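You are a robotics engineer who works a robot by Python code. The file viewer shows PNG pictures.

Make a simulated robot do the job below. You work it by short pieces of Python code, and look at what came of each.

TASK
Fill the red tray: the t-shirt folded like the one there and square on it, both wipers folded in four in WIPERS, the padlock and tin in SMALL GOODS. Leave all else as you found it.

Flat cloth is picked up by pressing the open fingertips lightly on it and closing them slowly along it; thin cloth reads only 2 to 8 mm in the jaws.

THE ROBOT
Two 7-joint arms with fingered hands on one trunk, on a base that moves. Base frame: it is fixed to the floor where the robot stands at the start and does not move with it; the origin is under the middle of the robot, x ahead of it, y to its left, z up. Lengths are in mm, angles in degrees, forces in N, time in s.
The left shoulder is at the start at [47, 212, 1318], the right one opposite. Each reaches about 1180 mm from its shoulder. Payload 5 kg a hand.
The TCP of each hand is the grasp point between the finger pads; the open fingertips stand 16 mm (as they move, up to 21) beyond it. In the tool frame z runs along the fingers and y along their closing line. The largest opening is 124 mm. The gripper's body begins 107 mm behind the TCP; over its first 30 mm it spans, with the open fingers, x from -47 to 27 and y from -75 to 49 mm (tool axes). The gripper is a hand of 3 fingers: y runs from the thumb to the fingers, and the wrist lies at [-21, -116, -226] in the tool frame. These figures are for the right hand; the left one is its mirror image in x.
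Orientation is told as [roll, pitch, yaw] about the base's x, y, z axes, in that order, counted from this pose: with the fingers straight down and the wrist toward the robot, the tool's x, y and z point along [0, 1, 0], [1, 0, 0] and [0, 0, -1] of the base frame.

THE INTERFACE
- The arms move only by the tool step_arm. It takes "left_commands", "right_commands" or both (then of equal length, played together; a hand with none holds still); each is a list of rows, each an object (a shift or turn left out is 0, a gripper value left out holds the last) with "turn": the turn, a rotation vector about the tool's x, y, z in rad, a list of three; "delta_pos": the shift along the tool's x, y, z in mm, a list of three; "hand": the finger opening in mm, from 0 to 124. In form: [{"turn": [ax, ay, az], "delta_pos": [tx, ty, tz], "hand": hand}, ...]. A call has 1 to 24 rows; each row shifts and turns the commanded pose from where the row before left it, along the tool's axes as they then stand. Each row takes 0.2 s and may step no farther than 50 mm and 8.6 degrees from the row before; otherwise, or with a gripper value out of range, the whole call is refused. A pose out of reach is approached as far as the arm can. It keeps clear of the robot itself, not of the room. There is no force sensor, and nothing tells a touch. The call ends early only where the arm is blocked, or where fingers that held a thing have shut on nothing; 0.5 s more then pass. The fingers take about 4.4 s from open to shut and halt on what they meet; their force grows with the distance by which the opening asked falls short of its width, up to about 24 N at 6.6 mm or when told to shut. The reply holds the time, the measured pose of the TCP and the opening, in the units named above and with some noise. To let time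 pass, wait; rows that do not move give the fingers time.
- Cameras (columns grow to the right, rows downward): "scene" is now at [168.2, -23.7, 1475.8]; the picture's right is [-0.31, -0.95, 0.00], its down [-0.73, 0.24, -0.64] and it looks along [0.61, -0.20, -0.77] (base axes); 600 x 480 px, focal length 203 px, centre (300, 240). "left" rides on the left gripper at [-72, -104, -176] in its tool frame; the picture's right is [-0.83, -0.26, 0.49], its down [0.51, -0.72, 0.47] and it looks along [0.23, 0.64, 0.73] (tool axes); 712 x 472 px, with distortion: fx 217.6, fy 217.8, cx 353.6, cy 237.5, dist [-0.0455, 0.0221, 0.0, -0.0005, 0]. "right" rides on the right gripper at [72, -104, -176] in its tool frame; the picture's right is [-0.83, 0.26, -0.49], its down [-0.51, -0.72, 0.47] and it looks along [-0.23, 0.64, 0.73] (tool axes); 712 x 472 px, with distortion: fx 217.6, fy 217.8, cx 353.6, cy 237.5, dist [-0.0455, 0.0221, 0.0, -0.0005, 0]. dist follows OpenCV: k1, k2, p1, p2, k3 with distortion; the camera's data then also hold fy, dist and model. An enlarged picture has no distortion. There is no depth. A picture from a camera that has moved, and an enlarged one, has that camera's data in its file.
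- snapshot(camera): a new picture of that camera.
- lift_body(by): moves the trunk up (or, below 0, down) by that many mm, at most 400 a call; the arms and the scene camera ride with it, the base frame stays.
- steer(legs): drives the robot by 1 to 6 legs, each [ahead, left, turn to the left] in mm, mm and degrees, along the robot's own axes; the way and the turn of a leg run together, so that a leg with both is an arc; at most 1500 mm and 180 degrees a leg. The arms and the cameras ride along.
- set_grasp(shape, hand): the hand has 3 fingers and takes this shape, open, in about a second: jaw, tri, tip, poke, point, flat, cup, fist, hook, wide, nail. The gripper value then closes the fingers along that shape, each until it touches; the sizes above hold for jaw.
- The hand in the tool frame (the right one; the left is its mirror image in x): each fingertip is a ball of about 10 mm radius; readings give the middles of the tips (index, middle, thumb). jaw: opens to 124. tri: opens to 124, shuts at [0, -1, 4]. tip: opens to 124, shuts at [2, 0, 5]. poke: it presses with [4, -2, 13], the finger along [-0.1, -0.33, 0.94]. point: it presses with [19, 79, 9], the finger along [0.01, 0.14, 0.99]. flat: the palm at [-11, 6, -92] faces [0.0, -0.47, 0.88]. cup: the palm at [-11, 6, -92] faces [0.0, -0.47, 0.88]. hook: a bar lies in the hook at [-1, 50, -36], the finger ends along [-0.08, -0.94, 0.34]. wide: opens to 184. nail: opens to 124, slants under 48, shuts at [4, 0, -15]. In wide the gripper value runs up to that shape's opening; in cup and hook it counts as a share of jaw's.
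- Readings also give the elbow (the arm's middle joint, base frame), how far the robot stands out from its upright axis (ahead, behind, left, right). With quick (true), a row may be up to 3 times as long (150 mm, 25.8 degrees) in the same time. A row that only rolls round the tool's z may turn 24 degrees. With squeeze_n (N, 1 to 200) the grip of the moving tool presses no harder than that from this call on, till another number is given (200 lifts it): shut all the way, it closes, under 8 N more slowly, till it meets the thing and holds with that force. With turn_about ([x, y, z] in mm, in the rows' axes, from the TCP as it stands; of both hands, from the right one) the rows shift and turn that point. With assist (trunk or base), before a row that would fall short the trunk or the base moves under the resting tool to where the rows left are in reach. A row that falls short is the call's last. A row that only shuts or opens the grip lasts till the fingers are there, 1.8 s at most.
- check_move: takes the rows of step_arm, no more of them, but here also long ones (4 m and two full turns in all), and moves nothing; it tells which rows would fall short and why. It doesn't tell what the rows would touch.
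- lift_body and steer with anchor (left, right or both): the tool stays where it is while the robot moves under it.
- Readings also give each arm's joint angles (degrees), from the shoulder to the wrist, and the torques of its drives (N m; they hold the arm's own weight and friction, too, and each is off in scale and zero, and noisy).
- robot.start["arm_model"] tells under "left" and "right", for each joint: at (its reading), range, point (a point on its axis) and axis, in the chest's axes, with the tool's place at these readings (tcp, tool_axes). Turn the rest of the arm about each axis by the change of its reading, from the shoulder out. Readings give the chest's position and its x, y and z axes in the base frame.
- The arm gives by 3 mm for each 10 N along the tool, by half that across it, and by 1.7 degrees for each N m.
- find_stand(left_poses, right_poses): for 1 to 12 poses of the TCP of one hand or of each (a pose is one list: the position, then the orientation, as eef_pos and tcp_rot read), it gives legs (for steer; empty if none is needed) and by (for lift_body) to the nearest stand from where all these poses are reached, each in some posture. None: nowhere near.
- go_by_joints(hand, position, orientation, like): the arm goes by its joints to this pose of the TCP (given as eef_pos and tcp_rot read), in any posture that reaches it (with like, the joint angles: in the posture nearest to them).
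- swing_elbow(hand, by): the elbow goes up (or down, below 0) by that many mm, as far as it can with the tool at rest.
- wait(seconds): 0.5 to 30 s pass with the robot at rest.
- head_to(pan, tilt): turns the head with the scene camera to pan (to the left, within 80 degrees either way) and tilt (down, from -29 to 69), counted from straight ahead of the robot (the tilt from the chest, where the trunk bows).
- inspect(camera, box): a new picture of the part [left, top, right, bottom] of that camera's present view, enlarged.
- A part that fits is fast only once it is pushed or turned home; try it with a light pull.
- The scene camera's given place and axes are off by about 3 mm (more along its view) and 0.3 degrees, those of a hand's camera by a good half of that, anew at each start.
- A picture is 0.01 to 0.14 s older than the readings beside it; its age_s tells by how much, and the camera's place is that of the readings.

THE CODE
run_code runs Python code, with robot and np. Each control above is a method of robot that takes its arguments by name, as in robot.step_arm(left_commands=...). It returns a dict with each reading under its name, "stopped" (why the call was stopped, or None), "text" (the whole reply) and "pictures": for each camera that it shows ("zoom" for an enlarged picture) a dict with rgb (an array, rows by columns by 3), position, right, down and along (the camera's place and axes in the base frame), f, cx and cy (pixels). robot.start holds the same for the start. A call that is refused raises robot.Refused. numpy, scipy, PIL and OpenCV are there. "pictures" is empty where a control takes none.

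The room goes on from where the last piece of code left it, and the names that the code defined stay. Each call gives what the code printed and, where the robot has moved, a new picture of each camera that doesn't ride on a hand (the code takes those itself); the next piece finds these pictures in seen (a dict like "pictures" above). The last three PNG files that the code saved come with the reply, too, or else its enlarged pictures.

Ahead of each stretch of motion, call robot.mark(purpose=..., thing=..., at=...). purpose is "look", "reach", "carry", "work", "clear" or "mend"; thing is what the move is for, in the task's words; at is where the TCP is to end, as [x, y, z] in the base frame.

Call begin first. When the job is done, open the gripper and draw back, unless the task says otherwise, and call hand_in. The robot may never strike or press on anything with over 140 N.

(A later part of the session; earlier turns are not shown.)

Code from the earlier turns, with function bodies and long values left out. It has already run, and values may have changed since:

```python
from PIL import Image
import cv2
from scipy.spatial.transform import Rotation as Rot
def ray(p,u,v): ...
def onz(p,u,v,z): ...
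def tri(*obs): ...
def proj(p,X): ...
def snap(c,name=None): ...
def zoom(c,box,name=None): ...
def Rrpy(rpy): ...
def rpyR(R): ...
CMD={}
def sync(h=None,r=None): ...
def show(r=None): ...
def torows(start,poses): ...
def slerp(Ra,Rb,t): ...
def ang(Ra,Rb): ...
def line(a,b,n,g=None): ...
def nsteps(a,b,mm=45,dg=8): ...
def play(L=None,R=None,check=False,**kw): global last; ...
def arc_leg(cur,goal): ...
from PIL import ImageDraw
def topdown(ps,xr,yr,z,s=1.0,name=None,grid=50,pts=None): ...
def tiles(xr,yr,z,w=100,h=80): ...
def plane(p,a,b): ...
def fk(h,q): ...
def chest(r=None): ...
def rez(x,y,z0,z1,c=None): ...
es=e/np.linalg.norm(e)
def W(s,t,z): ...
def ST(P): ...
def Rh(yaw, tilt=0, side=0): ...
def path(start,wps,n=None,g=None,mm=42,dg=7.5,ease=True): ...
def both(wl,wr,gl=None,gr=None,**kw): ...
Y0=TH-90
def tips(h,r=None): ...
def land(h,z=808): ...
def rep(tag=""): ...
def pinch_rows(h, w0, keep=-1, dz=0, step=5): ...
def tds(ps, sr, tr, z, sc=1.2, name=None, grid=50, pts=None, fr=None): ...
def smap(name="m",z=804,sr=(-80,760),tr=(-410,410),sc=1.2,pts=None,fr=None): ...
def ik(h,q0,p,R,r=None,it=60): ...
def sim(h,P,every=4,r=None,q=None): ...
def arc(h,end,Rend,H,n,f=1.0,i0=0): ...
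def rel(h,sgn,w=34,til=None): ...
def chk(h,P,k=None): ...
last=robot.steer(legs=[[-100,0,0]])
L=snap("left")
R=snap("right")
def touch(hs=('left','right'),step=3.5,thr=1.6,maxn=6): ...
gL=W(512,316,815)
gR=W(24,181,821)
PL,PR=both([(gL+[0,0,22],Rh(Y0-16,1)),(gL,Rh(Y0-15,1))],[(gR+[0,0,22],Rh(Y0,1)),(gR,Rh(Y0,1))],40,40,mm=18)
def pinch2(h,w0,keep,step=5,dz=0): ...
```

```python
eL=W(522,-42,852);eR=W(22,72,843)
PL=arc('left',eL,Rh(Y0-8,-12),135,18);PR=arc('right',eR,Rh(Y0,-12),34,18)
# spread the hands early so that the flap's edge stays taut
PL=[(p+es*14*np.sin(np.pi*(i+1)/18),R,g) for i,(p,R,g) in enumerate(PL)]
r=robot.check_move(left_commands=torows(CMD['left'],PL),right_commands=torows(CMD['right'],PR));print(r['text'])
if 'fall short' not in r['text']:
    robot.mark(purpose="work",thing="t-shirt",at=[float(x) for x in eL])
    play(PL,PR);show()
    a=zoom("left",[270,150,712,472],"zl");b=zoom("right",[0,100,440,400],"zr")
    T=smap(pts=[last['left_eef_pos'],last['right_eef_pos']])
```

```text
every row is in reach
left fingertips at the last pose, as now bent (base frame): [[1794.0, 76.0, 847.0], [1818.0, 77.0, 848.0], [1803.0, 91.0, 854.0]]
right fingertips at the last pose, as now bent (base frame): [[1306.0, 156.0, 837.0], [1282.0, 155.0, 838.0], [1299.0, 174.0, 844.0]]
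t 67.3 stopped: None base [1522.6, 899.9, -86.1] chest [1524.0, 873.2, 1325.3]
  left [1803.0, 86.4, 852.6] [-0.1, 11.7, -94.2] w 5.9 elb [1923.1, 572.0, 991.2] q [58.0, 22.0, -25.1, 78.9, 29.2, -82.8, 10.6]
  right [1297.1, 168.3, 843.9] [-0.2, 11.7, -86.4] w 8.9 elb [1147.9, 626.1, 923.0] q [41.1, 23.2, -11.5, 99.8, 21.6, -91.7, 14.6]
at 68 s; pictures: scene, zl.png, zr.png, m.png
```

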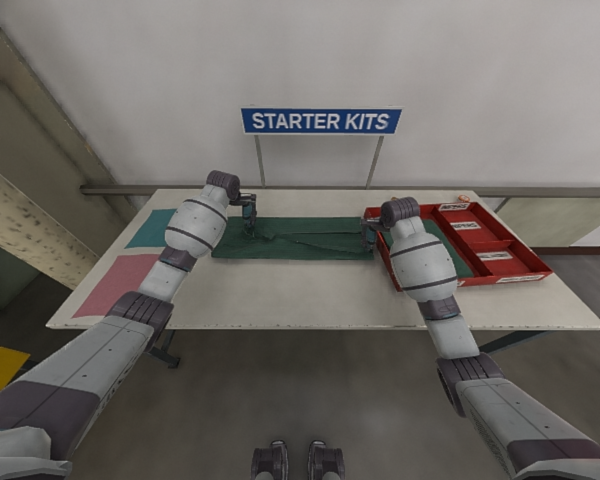

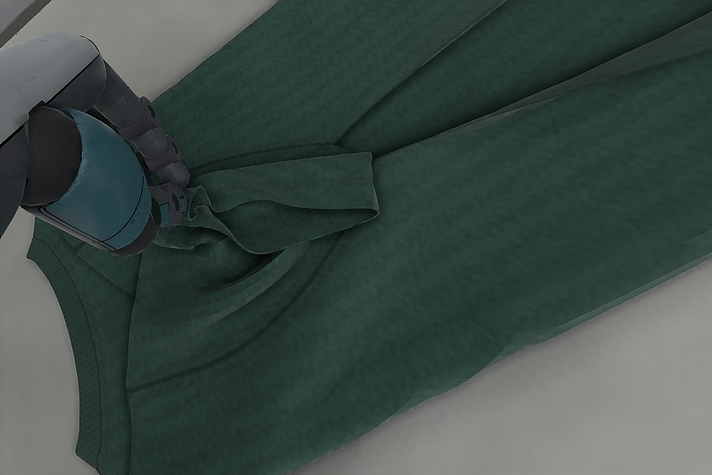

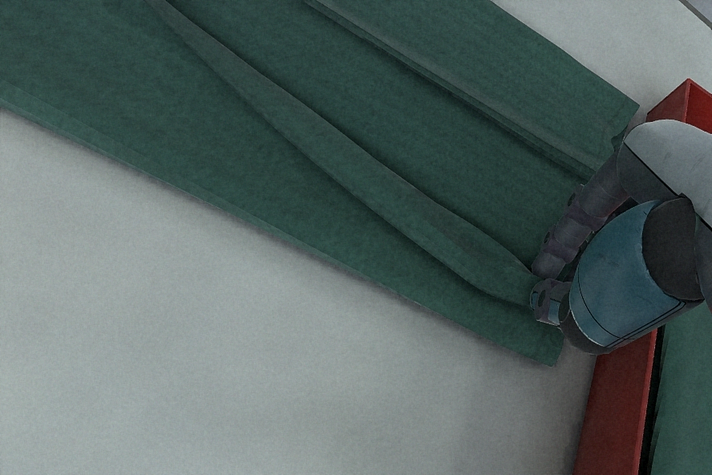

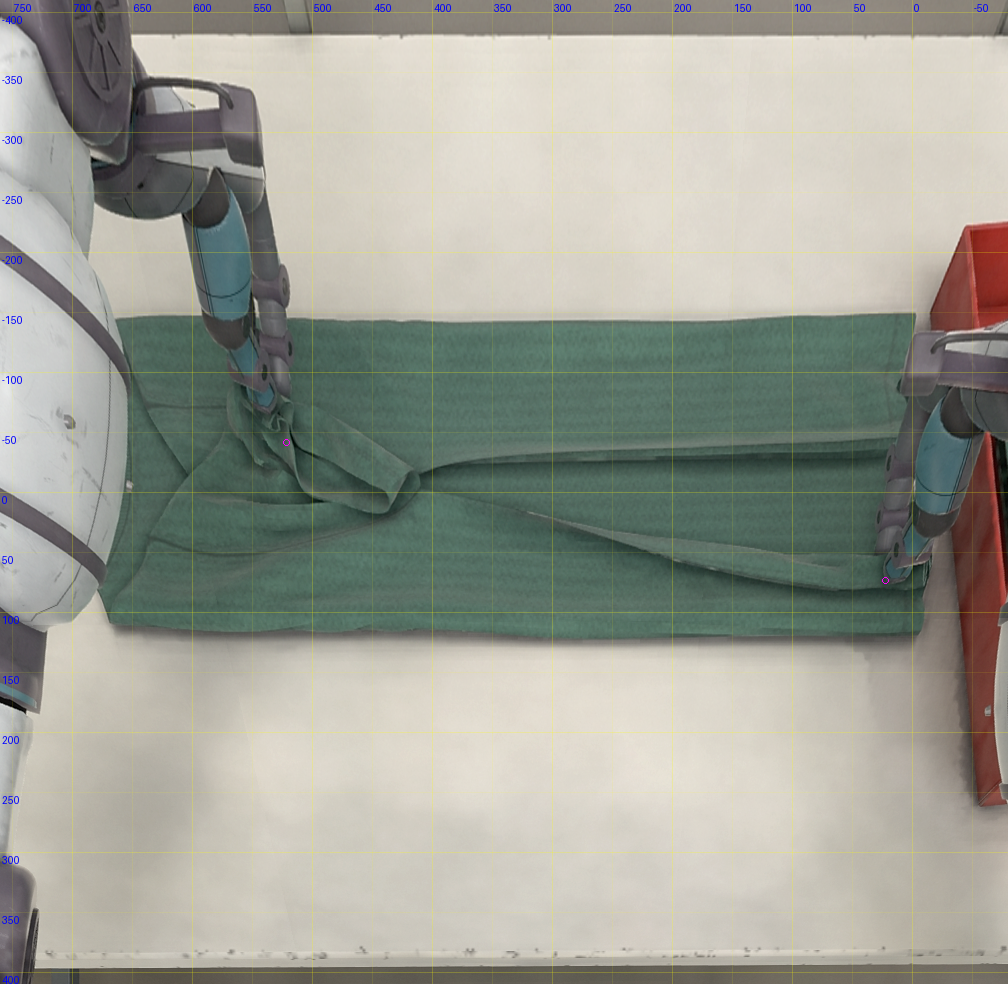

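```python
eL=W(520,-44,838);eR=W(24,72,835)
PL,PR=both([(eL,Rh(Y0-8,-12))],[(eR,Rh(Y0,-12))],mm=14)
play(PL,PR)
robot.mark(purpose="clear",thing="t-shirt",at=[float(x) for x in W(540,-170,900)])
PL=rel('left',-1,til=Rh(Y0-8,-5));PR=rel('right',-1,til=Rh(Y0,-5))
PL+=path(PL[-1][:2],[(W(517,-85,832),Rh(Y0-8,0)),(W(517,-135,833),Rh(Y0-8,0)),(W(540,-165,900),Rh(Y0-12,0))],n=9,mm=25)
PR+=path(PR[-1][:2],[(W(28,10,834),Rh(Y0,0)),(W(32,-20,836),Rh(Y0,0)),(W(60,-50,905),Rh(Y0,0))],n=9,mm=25)
chk('left',PL);chk('right',PR)
play(PL,PR);show()
a=zoom("left",[270,150,712,472],"zl");b=zoom("right",[0,150,440,450],"zr")
T=smap()
```

```text
every row is in reach
every row is in reach
t 76.0 stopped: None base [1522.6, 900.0, -86.1] chest [1524.0, 873.3, 1325.3]
  left [1829.3, -35.2, 901.1] [0.0, -0.3, -98.0] w 33.3 elb [1903.2, 511.9, 1045.0] q [68.0, 18.8, -23.9, 62.3, 31.5, -67.2, -0.8]
  right [1342.7, 48.8, 906.2] [-0.1, -0.1, -86.3] w 34.0 elb [1193.8, 551.0, 954.0] q [51.8, 18.1, -14.2, 90.1, 16.3, -81.8, 14.0]
at 76 s; pictures: scene, zl.png, zr.png, m.png
```

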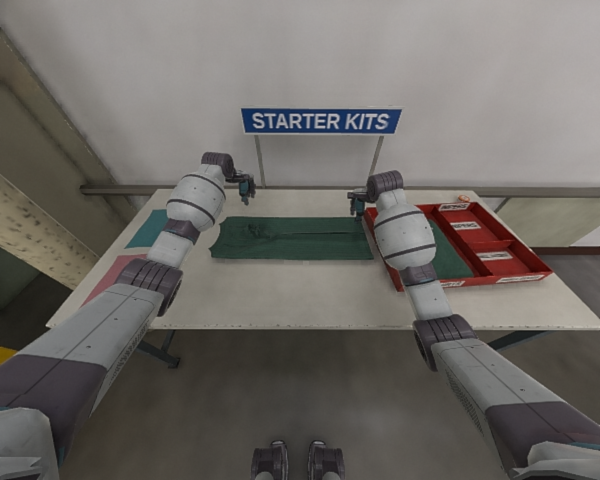

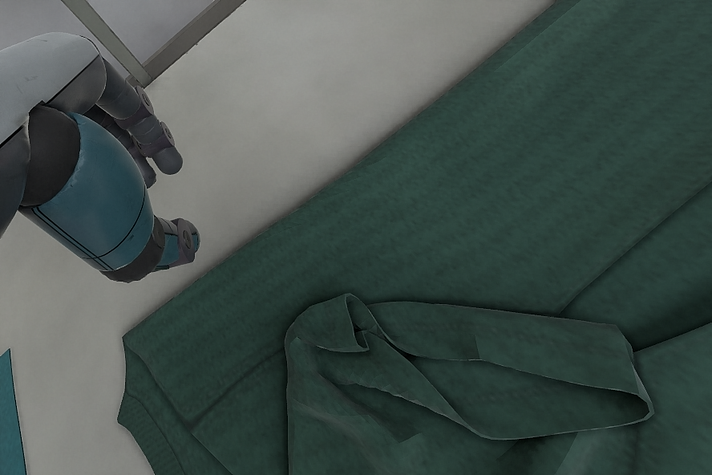

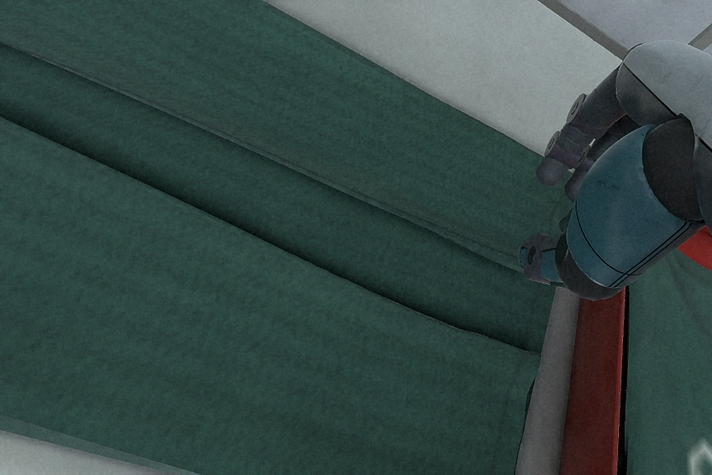

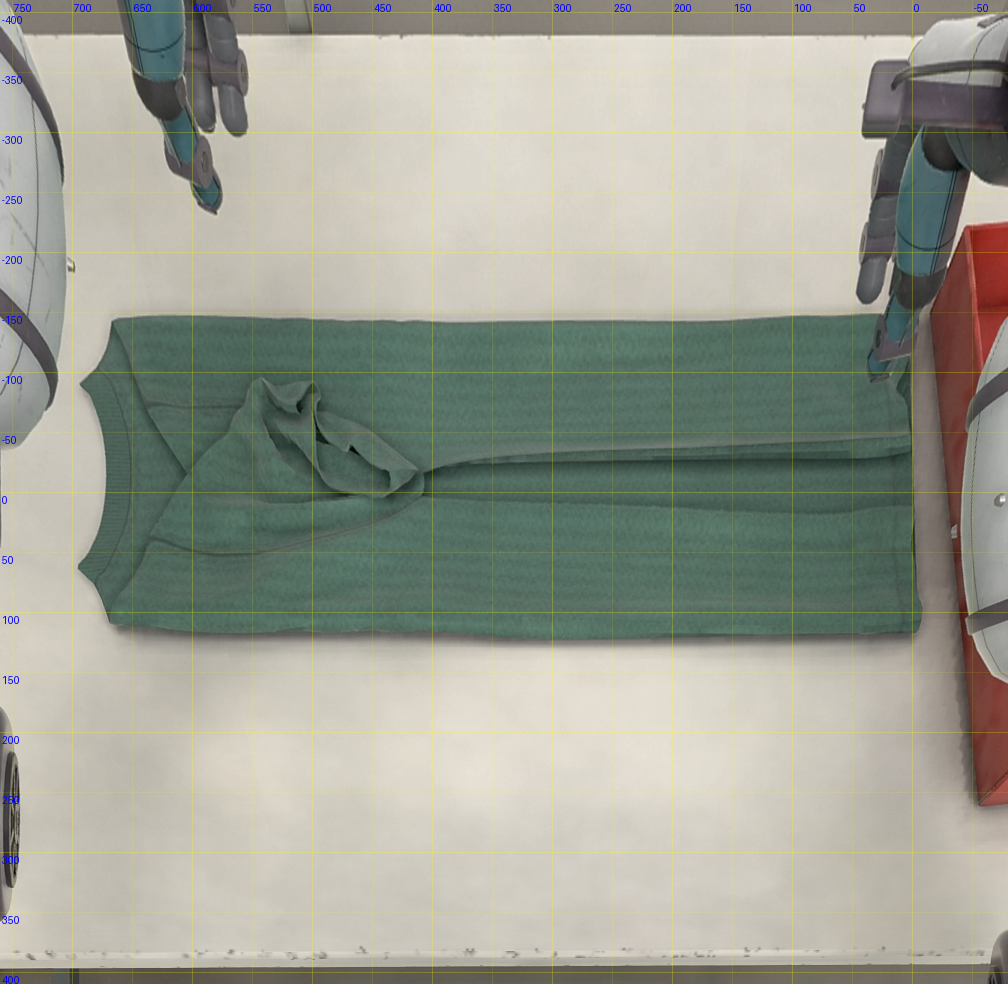

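```python
R=snap("right");zR=zoom("right",[290,160,530,400])
p,Rm=np.array(last['right_eef_pos']),Rrpy(last['right_tcp_rot'])
ys=np.arange(-110,110,0.25);zs=np.arange(-130,30,0.25);Yg,Zg=np.meshgrid(ys,zs)
P=p+np.stack([np.full(Yg.size,8.),Yg.ravel(),Zg.ravel()],1)@Rm.T
uv=proj(zR,P);im=cv2.remap(np.ascontiguousarray(zR['rgb']),uv[:,0].reshape(Yg.shape).astype('f'),uv[:,1].reshape(Yg.shape).astype('f'),cv2.INTER_LINEAR)
I=Image.fromarray(np.clip(im*1.8,0,255).astype(np.uint8));d=ImageDraw.Draw(I,'RGBA')
for y in range(-100,110,20): d.line([((y+110)*4,0),((y+110)*4,640)],fill=(255,255,0,70));d.text(((y+110)*4+2,2),str(y),fill=(255,255,0,255))
for z in range(-120,30,20): d.line([(0,(z+130)*4),(880,(z+130)*4)],fill=(255,255,0,70));d.text((2,(z+130)*4+2),str(z),fill=(255,255,0,255))
I.save("prof.png")
def fake(s,t,hd,dz=0):
    # readings as they would be from another stand
    r=dict(last);b=last['robot x, y, heading'];Rz=Rot.from_euler('z',hd-b[2],degrees=True).as_matrix()
    c,C=chest();P=W(s,t,0);r['chest position']=P+Rz@(c-[b[0],b[1],0])+[0,0,dz];r['chest axes']=(Rz@C).T;return r
print(ST(last['robot x, y, heading']))
fr=fake(295,669,Y0)
c0=dict(CMD)
for h,t,yw in(('left',-108,-80),('right',62,80)):
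    P=path(CMD[h],[(W(50,t,820),Rh(Y0+yw,1))]);q=sim(h,P,100,r=fr)
    CMD[h]=P[-1][:2];sim(h,arc(h,W(630,t,850),Rh(Y0+yw,0),270,24),4,r=fr,q=q)
CMD.update(c0)
```

```text
[294.7 788.9]
left 0 tcp [1809.2  -34.8  896.7] err 0 q [ 54.  25. -22.  88.  32. -76.   6.] elb [1955.  482.  981.] wr [1853.   75. 1122.]
left 12 tcp [1337.  -11.  820.] err 0 q [ 68.  -6. -44.  55.  55. -68. -45.] elb [1697.  370. 1029.] wr [1458.   -3. 1043.]
left 0 tcp [1344.9  -10.4  855.7] err 0 q [ 69.  -4. -44.  59.  55. -71. -43.] elb [1709.  365. 1034.] wr [1466.   -3. 1079.]
left 4 tcp [1412.    -6.1  988.3] err 0 q [ 73.   2. -40.  73.  59. -83. -36.] elb [1767.  346. 1060.] wr [1533.    2. 1212.]
left 8 tcp [1525.2    1.4 1079.2] err 0 q [ 76.  11. -34.  81.  65. -93. -34.] elb [1840.  341. 1085.] wr [1645.    9. 1303.]
left 12 tcp [1660.7   10.2 1104.5] err 0 q [ 75.  20. -28.  84.  72. -99. -39.] elb [1920.  365. 1092.] wr [1780.   17. 1329.]
left 16 tcp [1788.7   18.6 1057.6] err 0 q [ 70.  29. -24.  82.  76. -99. -50.] elb [1985.  411. 1079.] wr [1907.   26. 1283.]
left 20 tcp [1881.2   24.7  951.5] err 0 q [ 64.  33. -22.  75.  76. -95. -63.] elb [2016.  457. 1053.] wr [1999.   32. 1177.]
left 23 tcp [1915.8   26.9  850. ] err 0 q [ 60.  33. -22.  66.  75. -89. -73.] elb [2012.  474. 1031.] wr [2033.   34. 1076.]
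right 0 tcp [1342.4   52.6  901.1] err 0 q [ 39.  23. -11. 110.  20. -87.  15.] elb [1158.  524.  913.] wr [1306.  165. 1126.]
right 11 tcp [1325.9  158.7  820. ] err 0 q [ 36.  38. -17. 101.  74. -84. -57.] elb [1049.  557.  960.] wr [1205.  151. 1043.]
right 0 tcp [1333.8  159.2  855.7] err 0 q [ 37.  38. -16. 103.  75. -86. -54.] elb [1047.  546.  967.] wr [1213.  151. 1079.]
right 4 tcp [1400.9  163.6  988.3] err 0 q [ 48.  35. -19. 112.  76. -95. -38.] elb [1072.  477.  990.] wr [1280.  155. 1212.]
right 8 tcp [1514.1  171.  1079.2] err 0 q [  60.   26.  -26.  114.   73. -100.  -23.] elb [1150.  392. 1014.] wr [1394.  163. 1303.]
right 12 tcp [1649.6  179.9 1104.5] err 0 q [ 67.  14. -35. 110.  65. -99. -14.] elb [1252.  344. 1030.] wr [1530.  171. 1329.]
right 16 tcp [1777.5  188.2 1057.6] err 0 q [ 68.   4. -44. 102.  56. -93. -13.] elb [1339.  343. 1023.] wr [1659.  180. 1282.]
right 20 tcp [1870.1  194.3  951.5] err 0 q [ 64.  -2. -51.  90.  48. -82. -16.] elb [1393.  372.  996.] wr [1752.  186. 1177.]
right 23 tcp [1904.7  196.6  850. ] err 0 q [ 59.  -5. -55.  81.  44. -73. -21.] elb [1412.  401.  973.] wr [1787.  188. 1075.]
at 76 s; pictures: prof.png
```

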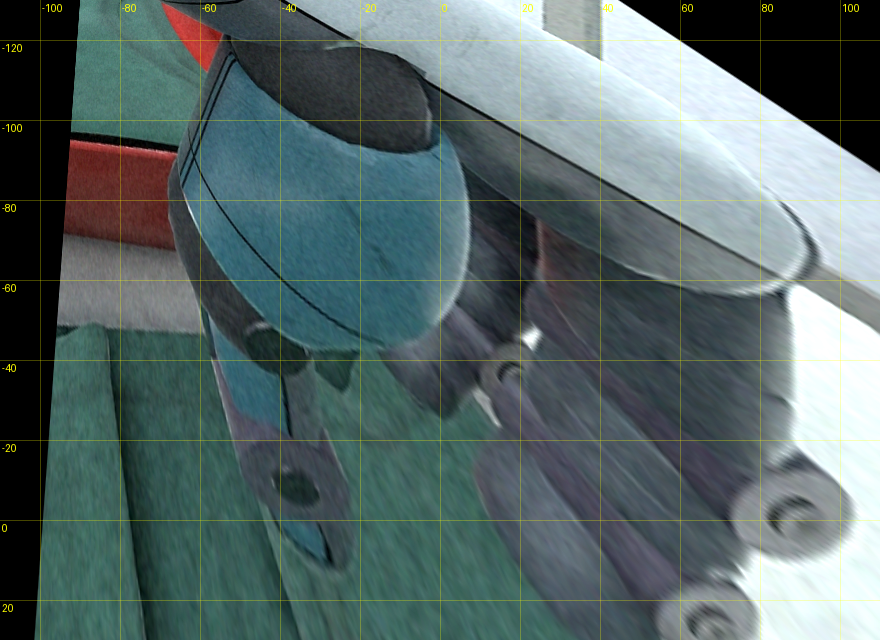

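```python
def prof(cam,h,x0=0):
    S=snap(cam);p,Rm=np.array(last[h+'_eef_pos']),Rrpy(last[h+'_tcp_rot'])
    uv=proj(S,p+np.array([[0,-110,-150],[0,110,-150],[0,-110,30],[0,110,30]])@Rm.T);print(uv)
    lo=np.clip(uv.min(0)-5,0,[700,460]);hi=np.clip(uv.max(0)+5,lo+10,[712,472])
    Z=zoom(cam,[lo[0],lo[1],hi[0],hi[1]])
    ys=np.arange(-110,110,0.25);zs=np.arange(-130,30,0.25);Yg,Zg=np.meshgrid(ys,zs)
    P=p+np.stack([np.full(Yg.size,x0),Yg.ravel(),Zg.ravel()],1)@Rm.T
    uv=proj(Z,P);im=cv2.remap(np.ascontiguousarray(Z['rgb']),uv[:,0].reshape(Yg.shape).astype('f'),uv[:,1].reshape(Yg.shape).astype('f'),cv2.INTER_LINEAR)
    I=Image.fromarray(np.clip(im*1.6,0,255).astype(np.uint8));d=ImageDraw.Draw(I,'RGBA')
    for y in range(-100,110,20): d.line([((y+110)*4,0),((y+110)*4,640)],fill=(255,255,0,70));d.text(((y+110)*4+2,2),str(y),fill=(255,255,0,255))
    for z in range(-120,30,20): d.line([(0,(z+130)*4),(880,(z+130)*4)],fill=(255,255,0,70));d.text((2,(z+130)*4+2),str(z),fill=(255,255,0,255))
    I.save("prof_"+h+".png")
prof("right","left",-5);prof("left","right",5)
```

```text
[[ 7.5e+09  6.2e+09]
 [-9.9e+02 -2.0e+03]
 [-3.3e+03 -1.4e+03]
 [ 6.7e+01 -4.4e+01]]
[[  -6465.4    3832.3]
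 [ 167694.1 -193060.5]
 [3655097.5 -901302.3]
 [   1068.2    -233. ]]
at 76 s; pictures: prof_left.png, prof_right.png
```

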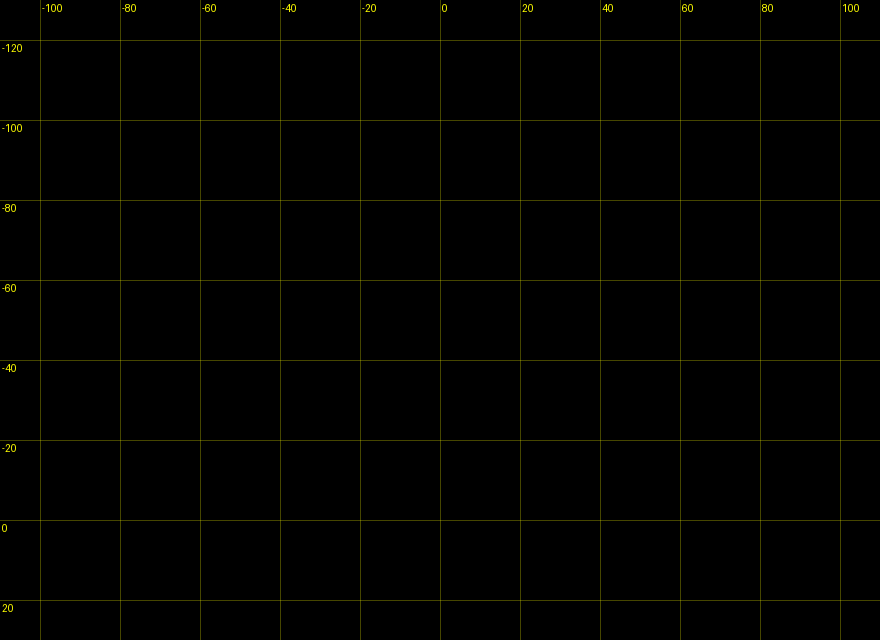

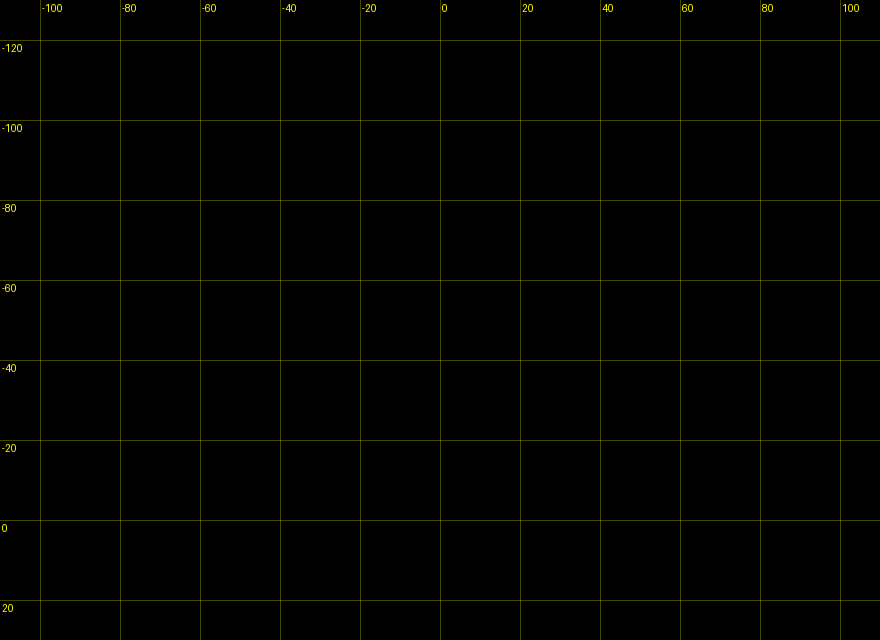

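```python
robot.mark(purpose="reach",thing="t-shirt",at=[float(x) for x in last['left_eef_pos']])
last=robot.steer(legs=[[118,0,0]],anchor="both");sync();show()
Rb=Rh(Y0-78,1)
P1=path(CMD['left'],[(W(500,10,885),Rh(Y0-66,1)),(W(488,42,855),Rb),(W(486,40,830),Rb)],g=58)
P2=path(P1[-1][:2],[(W(468,-100,828),Rb),(W(455,-122,845),Rb)],mm=20)
P3=path(P2[-1][:2],[(W(380,-118,880),Rh(Y0-80,1)),(W(140,-108,880),Rh(Y0-82,1)),(W(70,-106,868),Rh(Y0-82,1))],g=40)
PL=P1+P2+P3
PR=path(CMD['right'],[(W(75,40,900),Rh(Y0+70,1)),(W(62,62,875),Rh(Y0+82,1))],n=24,g=40)
chk('left',PL);chk('right',PR);print(len(PL))
T=smap()
```

```text
t 78.9 stopped: None base [1531.9, 780.4, -85.9] chest [1532.5, 752.9, 1325.2]
  left [1827.3, -38.4, 900.9] [0.1, -0.1, -98.6] w 33.3 elb [1960.0, 481.9, 983.1] q [54.2, 25.8, -21.3, 88.0, 31.3, -75.9, 6.9]
  right [1340.7, 47.0, 905.7] [-0.1, -0.1, -86.5] w 34.0 elb [1166.1, 517.9, 913.1] q [39.4, 21.6, -11.5, 109.8, 16.6, -88.5, 17.7]
every row is in reach
every row is in reach
32
at 79 s; pictures: scene, m.png
```

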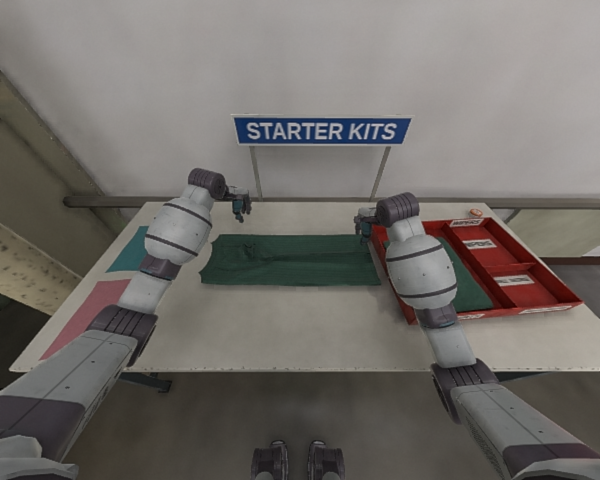

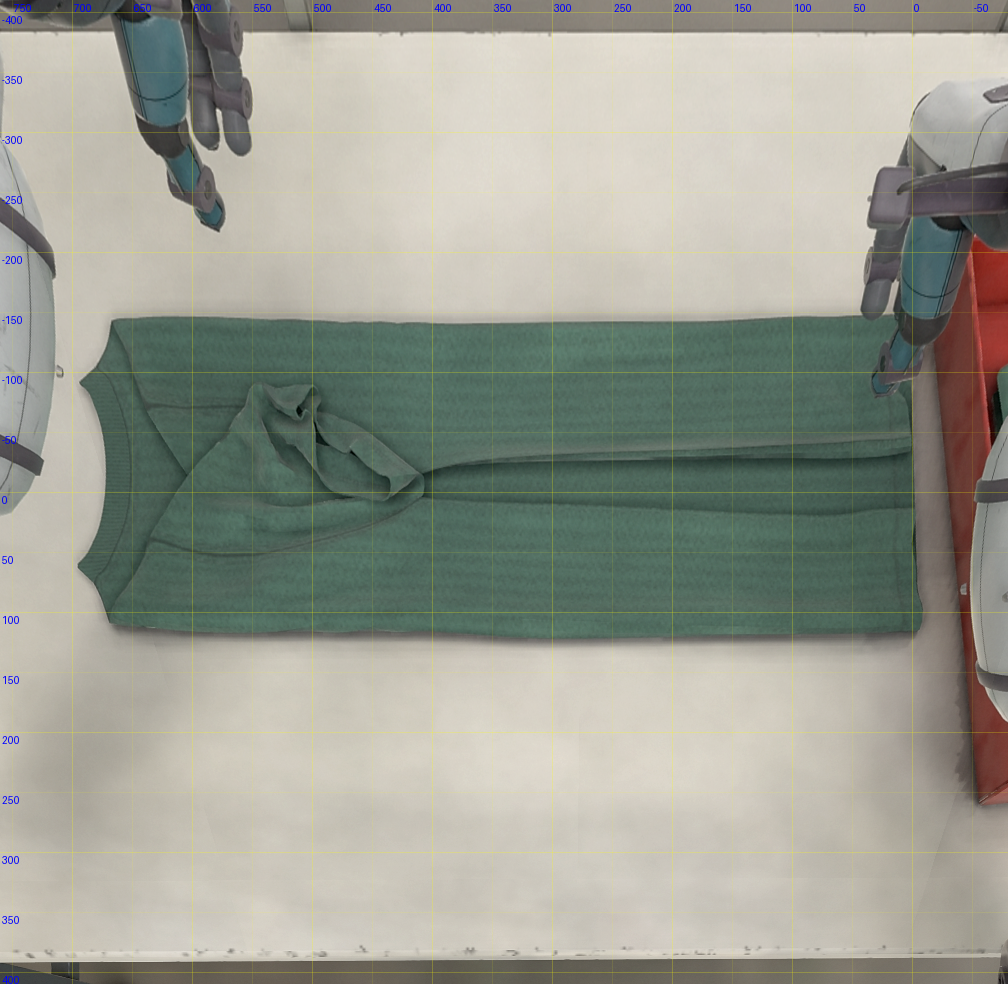

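```python
robot.mark(purpose="work",thing="t-shirt",at=[float(x) for x in W(468,-100,828)])
k=len(P1)+len(P2)+1
play(PL[:k],PR[:k] if k<len(PR) else PR)
robot.mark(purpose="reach",thing="t-shirt",at=[float(x) for x in PL[-1][0]])
play(PL[k:],PR[k:] if k<len(PR) else None);show()
T=smap()
L=snap("left");R=snap("right")
tds([L],(-80,200),(-200,40),803,3,"tl",pts=land('left'));tds([R],(-80,200),(-60,180),810,3,"tr",pts=land('right'))
```

```text
t 86.3 stopped: None base [1531.9, 780.5, -85.9] chest [1532.6, 753.4, 1325.4]
  left [1357.0, -8.3, 869.1] [-0.2, -0.8, -168.0] w 39.2 elb [1729.9, 356.1, 1044.0] q [70.7, -1.9, -47.0, 60.5, 59.7, -71.4, -42.3]
  right [1337.5, 160.0, 875.8] [0.3, -1.2, -4.2] w 39.2 elb [1058.1, 537.0, 962.9] q [38.5, 36.4, -14.6, 104.0, 74.8, -90.3, -54.0]
at 86 s; pictures: scene, m.png, tl.png, tr.png
```

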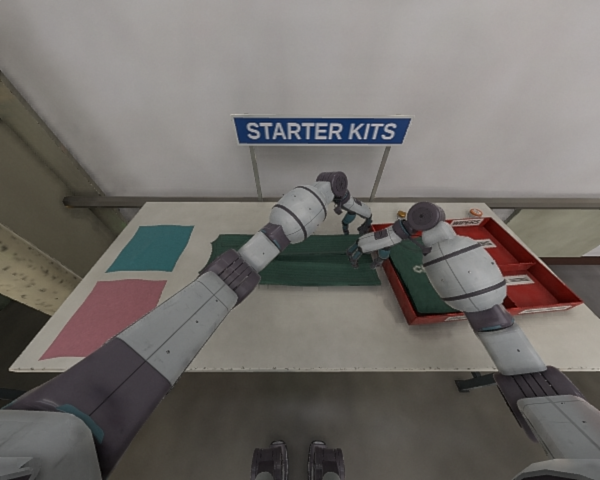

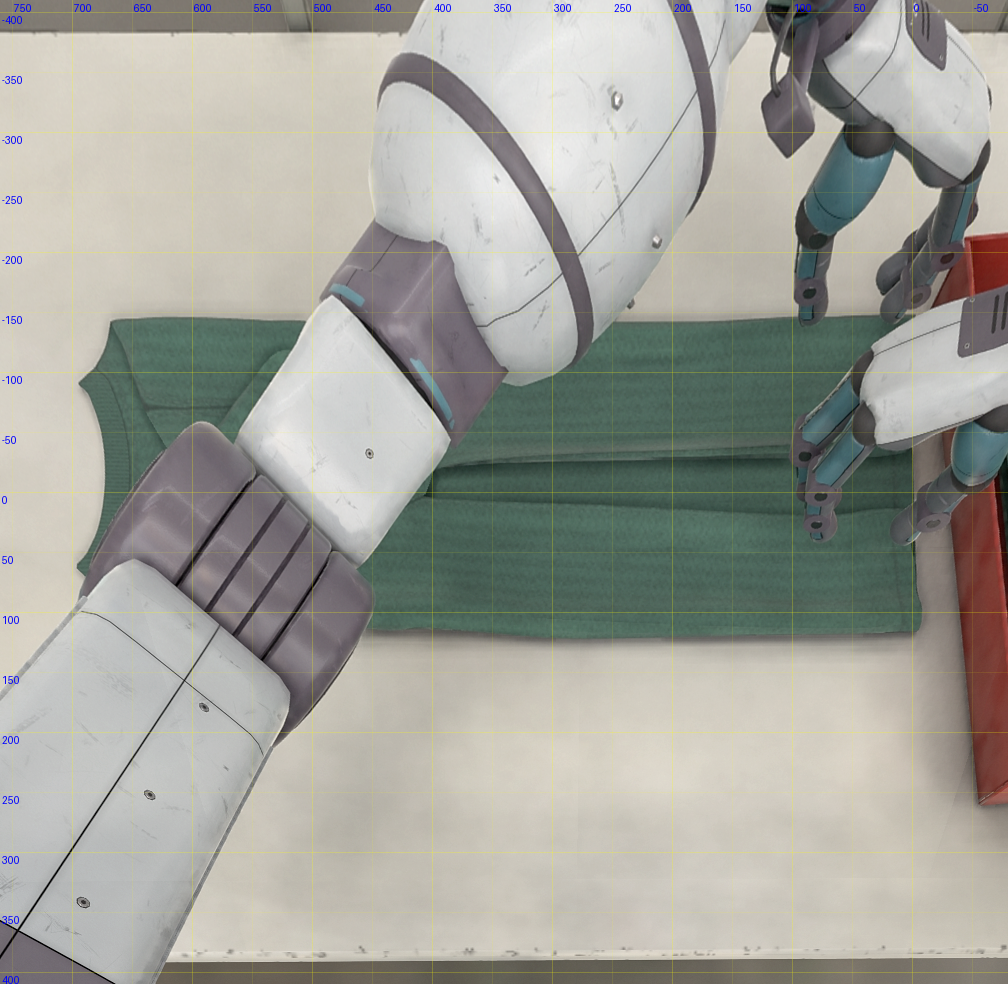

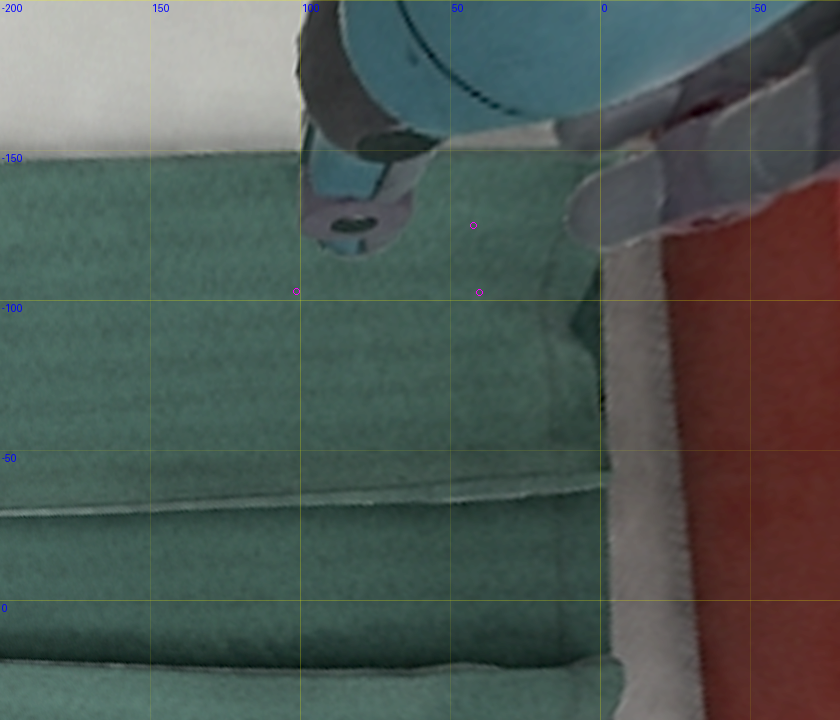

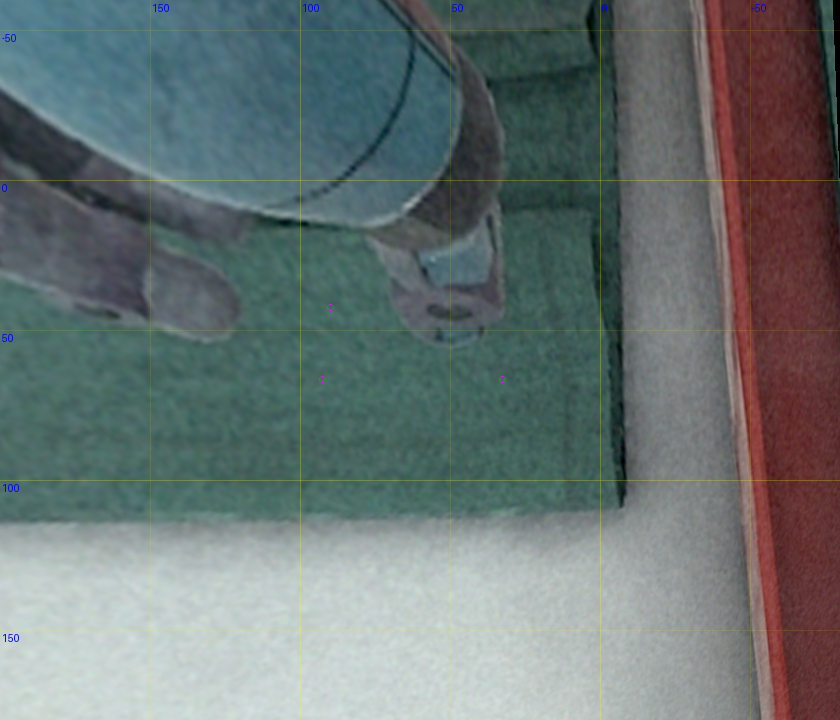

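```python
prof("scene","left",-8)
a=zoom("right",[60,0,460,270],"zr")
```

```text
[[332.3 204.7]
 [390.1 198.8]
 [327.9 238.2]
 [377.1 232.6]]
at 86 s; pictures: prof_left.png, zr.png
```

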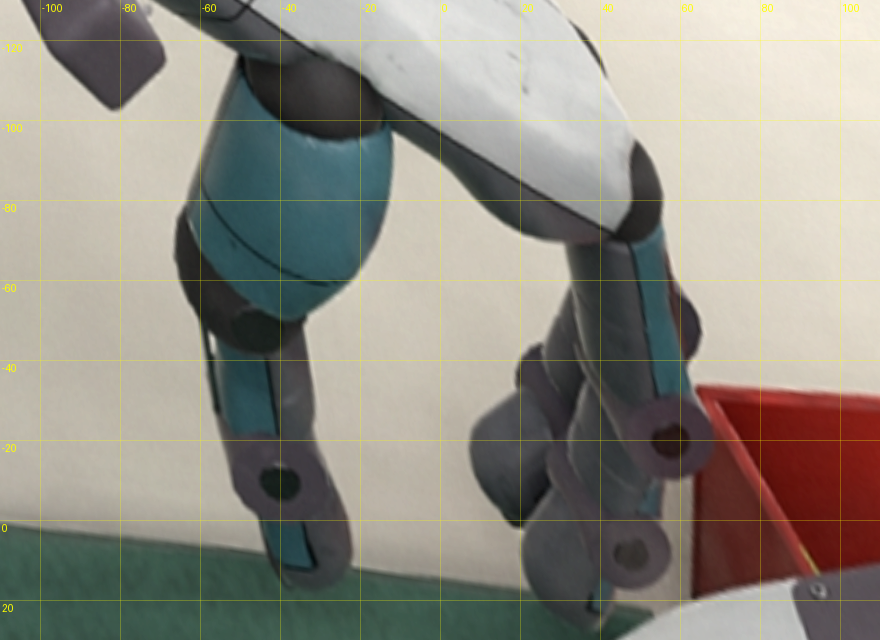

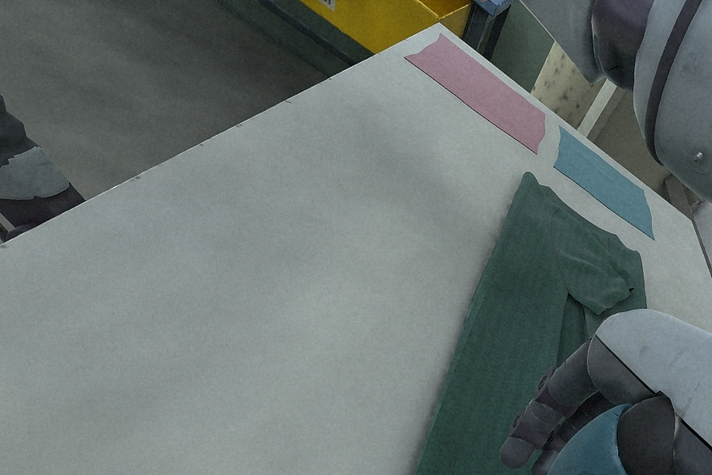

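```python
gL=W(55,-99,819);gR=W(48,66,825)
PL,PR=both([(gL+[0,0,20],Rh(Y0-87,1)),(gL,Rh(Y0-87,1))],[(gR+[0,0,20],Rh(Y0+87,1)),(gR,Rh(Y0+87,1))],44,44,mm=14)
robot.mark(purpose="reach",thing="t-shirt",at=[float(x) for x in gL])
play(PL,PR);rep();touch()
zL3=zoom("left",[260,170,500,370],"zl");zR3=zoom("right",[210,170,450,370],"zr")
```

```text
left cmd [1341.4   -1.7  819. ] err [-0.2 -0.2  0.6] rot [-0.1 -0.2  0.1] w 42.2 tipz [4.9 5.4 3.3] tq [48.72, -9.87, 13.47, 16.33, 1.11, 0.26, 0.62]
 right cmd [1323.6  162.5  825. ] err [-0.   0.7  0.8] rot [ 0.2 -0.1 -0. ] w 43.7 tipz [5.5 4.8 3.2] tq [32.65, 24.08, 13.58, 18.19, 1.11, 0.49, 0.01]
touch left cmd [1341.4   -1.7  815.5] err [-0.1  0.4  1.7] rot [-0.1 -0.1  0.1] w 44.8 tipz [3.8 5.4 3.3] tq [47.92, -9.97, 11.87, 15.13, 0.92, -0.1, 0.6]
touch right cmd [1323.6  162.5  819.5] err [0.1 1.  2.2] rot [ 0.2 -0.1 -0. ] w 44.0 tipz [5.6 4.8 3.2] tq [31.09, 24.12, 11.66, 15.91, 0.8, 0.32, 0.09]
at 89 s; pictures: scene, zl.png, zr.png
```

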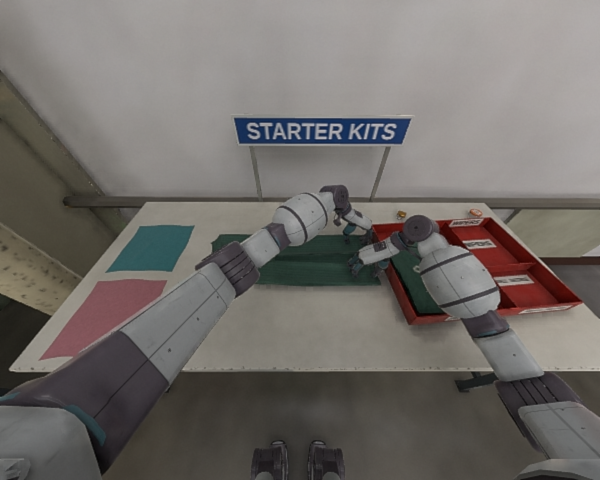

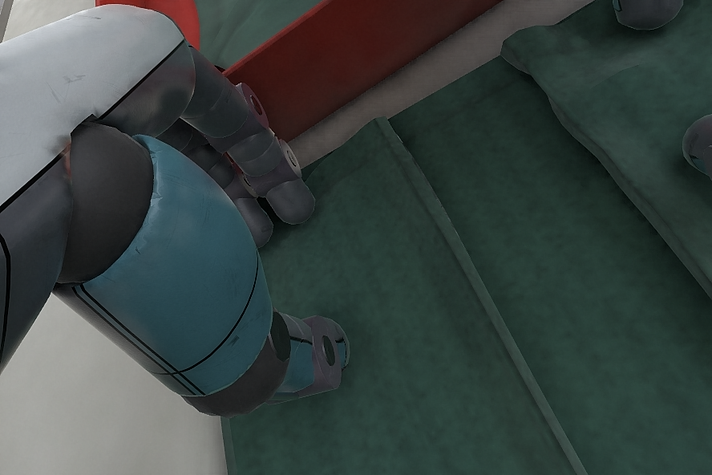

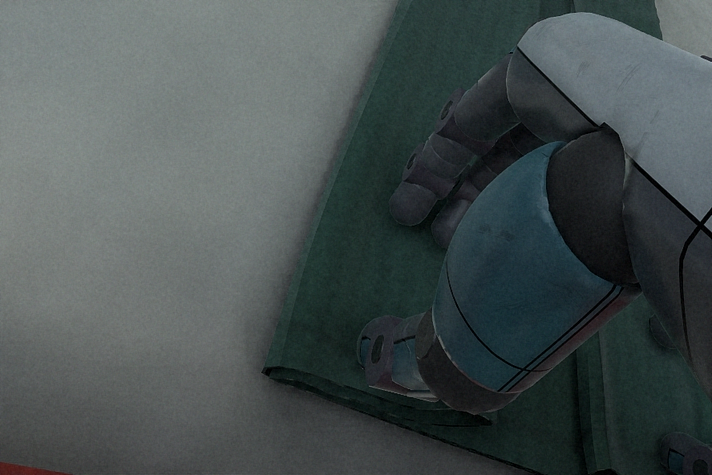

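```python
play(pinch2('left',44,-1.2,dz=-2),pinch2('right',44,1.1,dz=-1.5));rep("shut")
zL3=zoom("left",[260,170,500,370],"zl");zR3=zoom("right",[210,170,450,370],"zr")
T=smap(pts=[last['left_eef_pos'],last['right_eef_pos']]);print(ST(last['left_eef_pos']),ST(last['right_eef_pos']))
```

```text
shut left cmd [1367.6    1.4  813.5] err [-0.3  0.4  2.3] rot [-0.1 -0.3  0.1] w 11.8 tipz [4.3 3.4 0. ] tq [46.82, -8.6, 11.53, 13.77, 0.74, -0.33, 0.58]
shut right cmd [1347.8  162.8  818. ] err [-0.6  1.4  2.5] rot [ 0.1 -0.1 -0. ] w 11.5 tipz [3.2 3.8 0.5] tq [30.0, 20.76, 11.02, 15.8, 0.84, 0.25, 0.06]
[ 81.1 -97.2] [71.6 66.1]
at 92 s; pictures: scene, zl.png, zr.png, m.png
```

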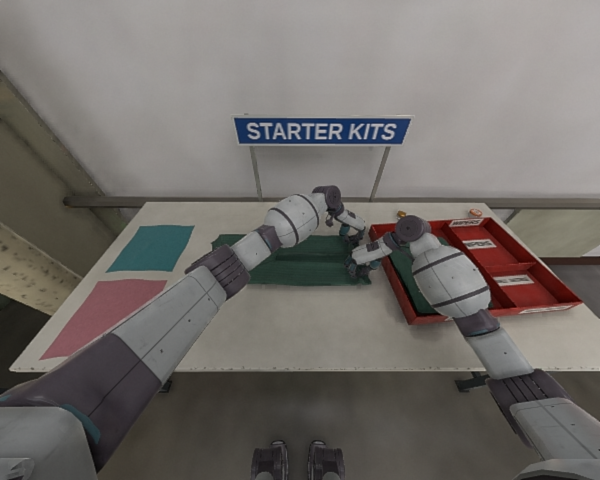

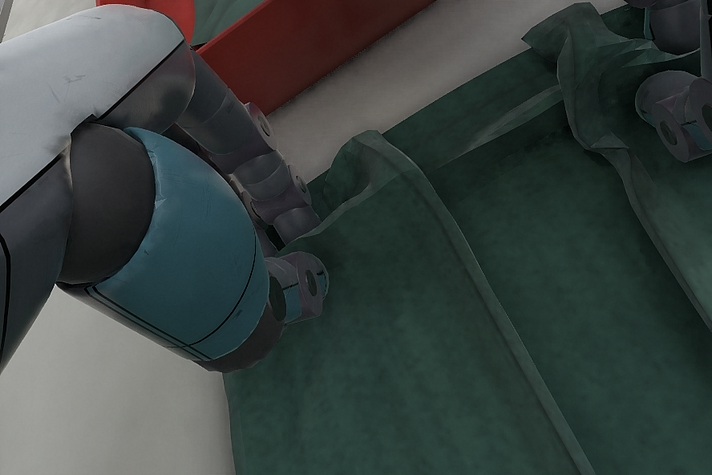

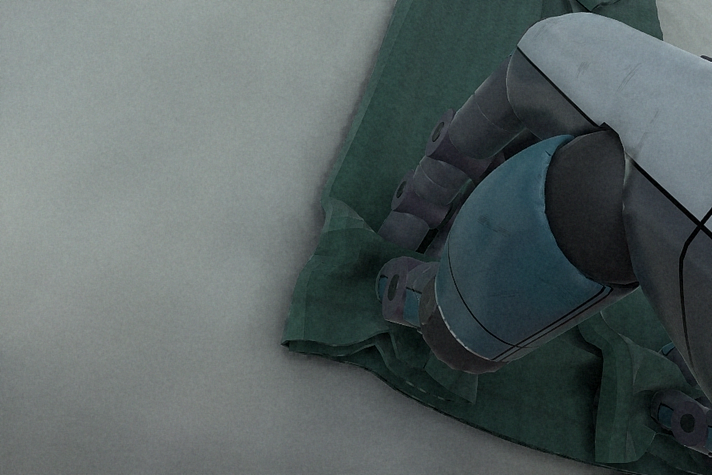

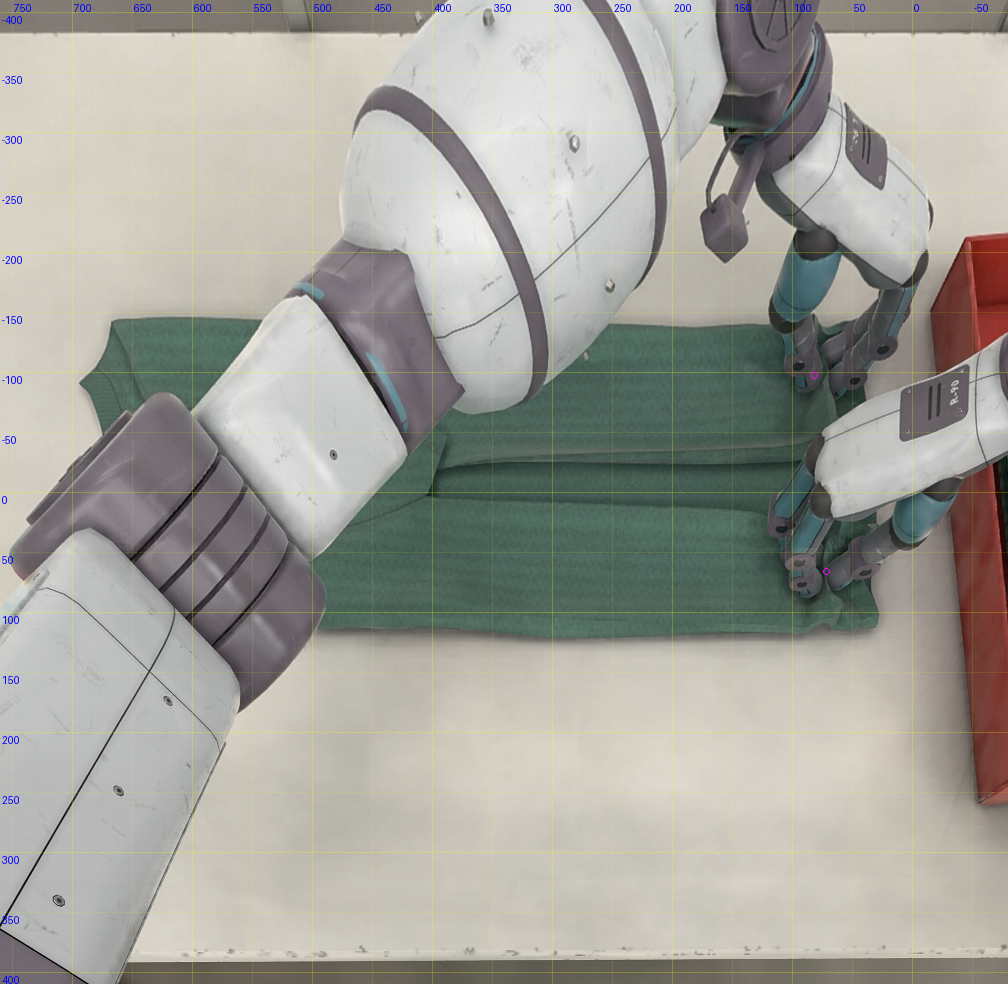

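```python
eL=W(578,-97,868);eR=W(572,64,873)
PL=arc('left',eL,Rh(Y0-87,15),190,24);PR=arc('right',eR,Rh(Y0+87,-15),190,24)
r=robot.check_move(left_commands=torows(CMD['left'],PL),right_commands=torows(CMD['right'],PR));print(r['text'])
if 'fall short' not in r['text']:
    robot.mark(purpose="work",thing="t-shirt",at=[float(x) for x in eL])
    play(PL,PR);show()
    a=zoom("left",[270,60,712,400],"zl");b=zoom("right",[60,130,500,472],"zr")
    T=smap(pts=[last['left_eef_pos'],last['right_eef_pos']])
```

```text
every row is in reach
left fingertips at the last pose, as now bent (base frame): [[1846.0, 41.0, 869.0], [1852.0, 18.0, 869.0], [1868.0, 37.0, 867.0]]
right fingertips at the last pose, as now bent (base frame): [[1857.0, 205.0, 866.0], [1857.0, 182.0, 866.0], [1838.0, 198.0, 875.0]]
t 97.5 stopped: None base [1531.9, 780.5, -85.9] chest [1532.2, 752.9, 1324.5]
  left [1863.0, 34.5, 868.6] [-0.2, -14.7, -173.3] w 5.5 elb [2043.0, 475.0, 1059.1] q [63.1, 38.0, -35.1, 64.9, 100.6, -82.9, -80.7]
  right [1845.3, 196.5, 873.1] [-0.1, 15.0, 1.0] w 3.3 elb [1389.0, 337.1, 1037.1] q [71.0, -0.9, -64.9, 81.1, 54.3, -83.3, -19.0]
at 98 s; pictures: scene, zl.png, zr.png, m.png
```

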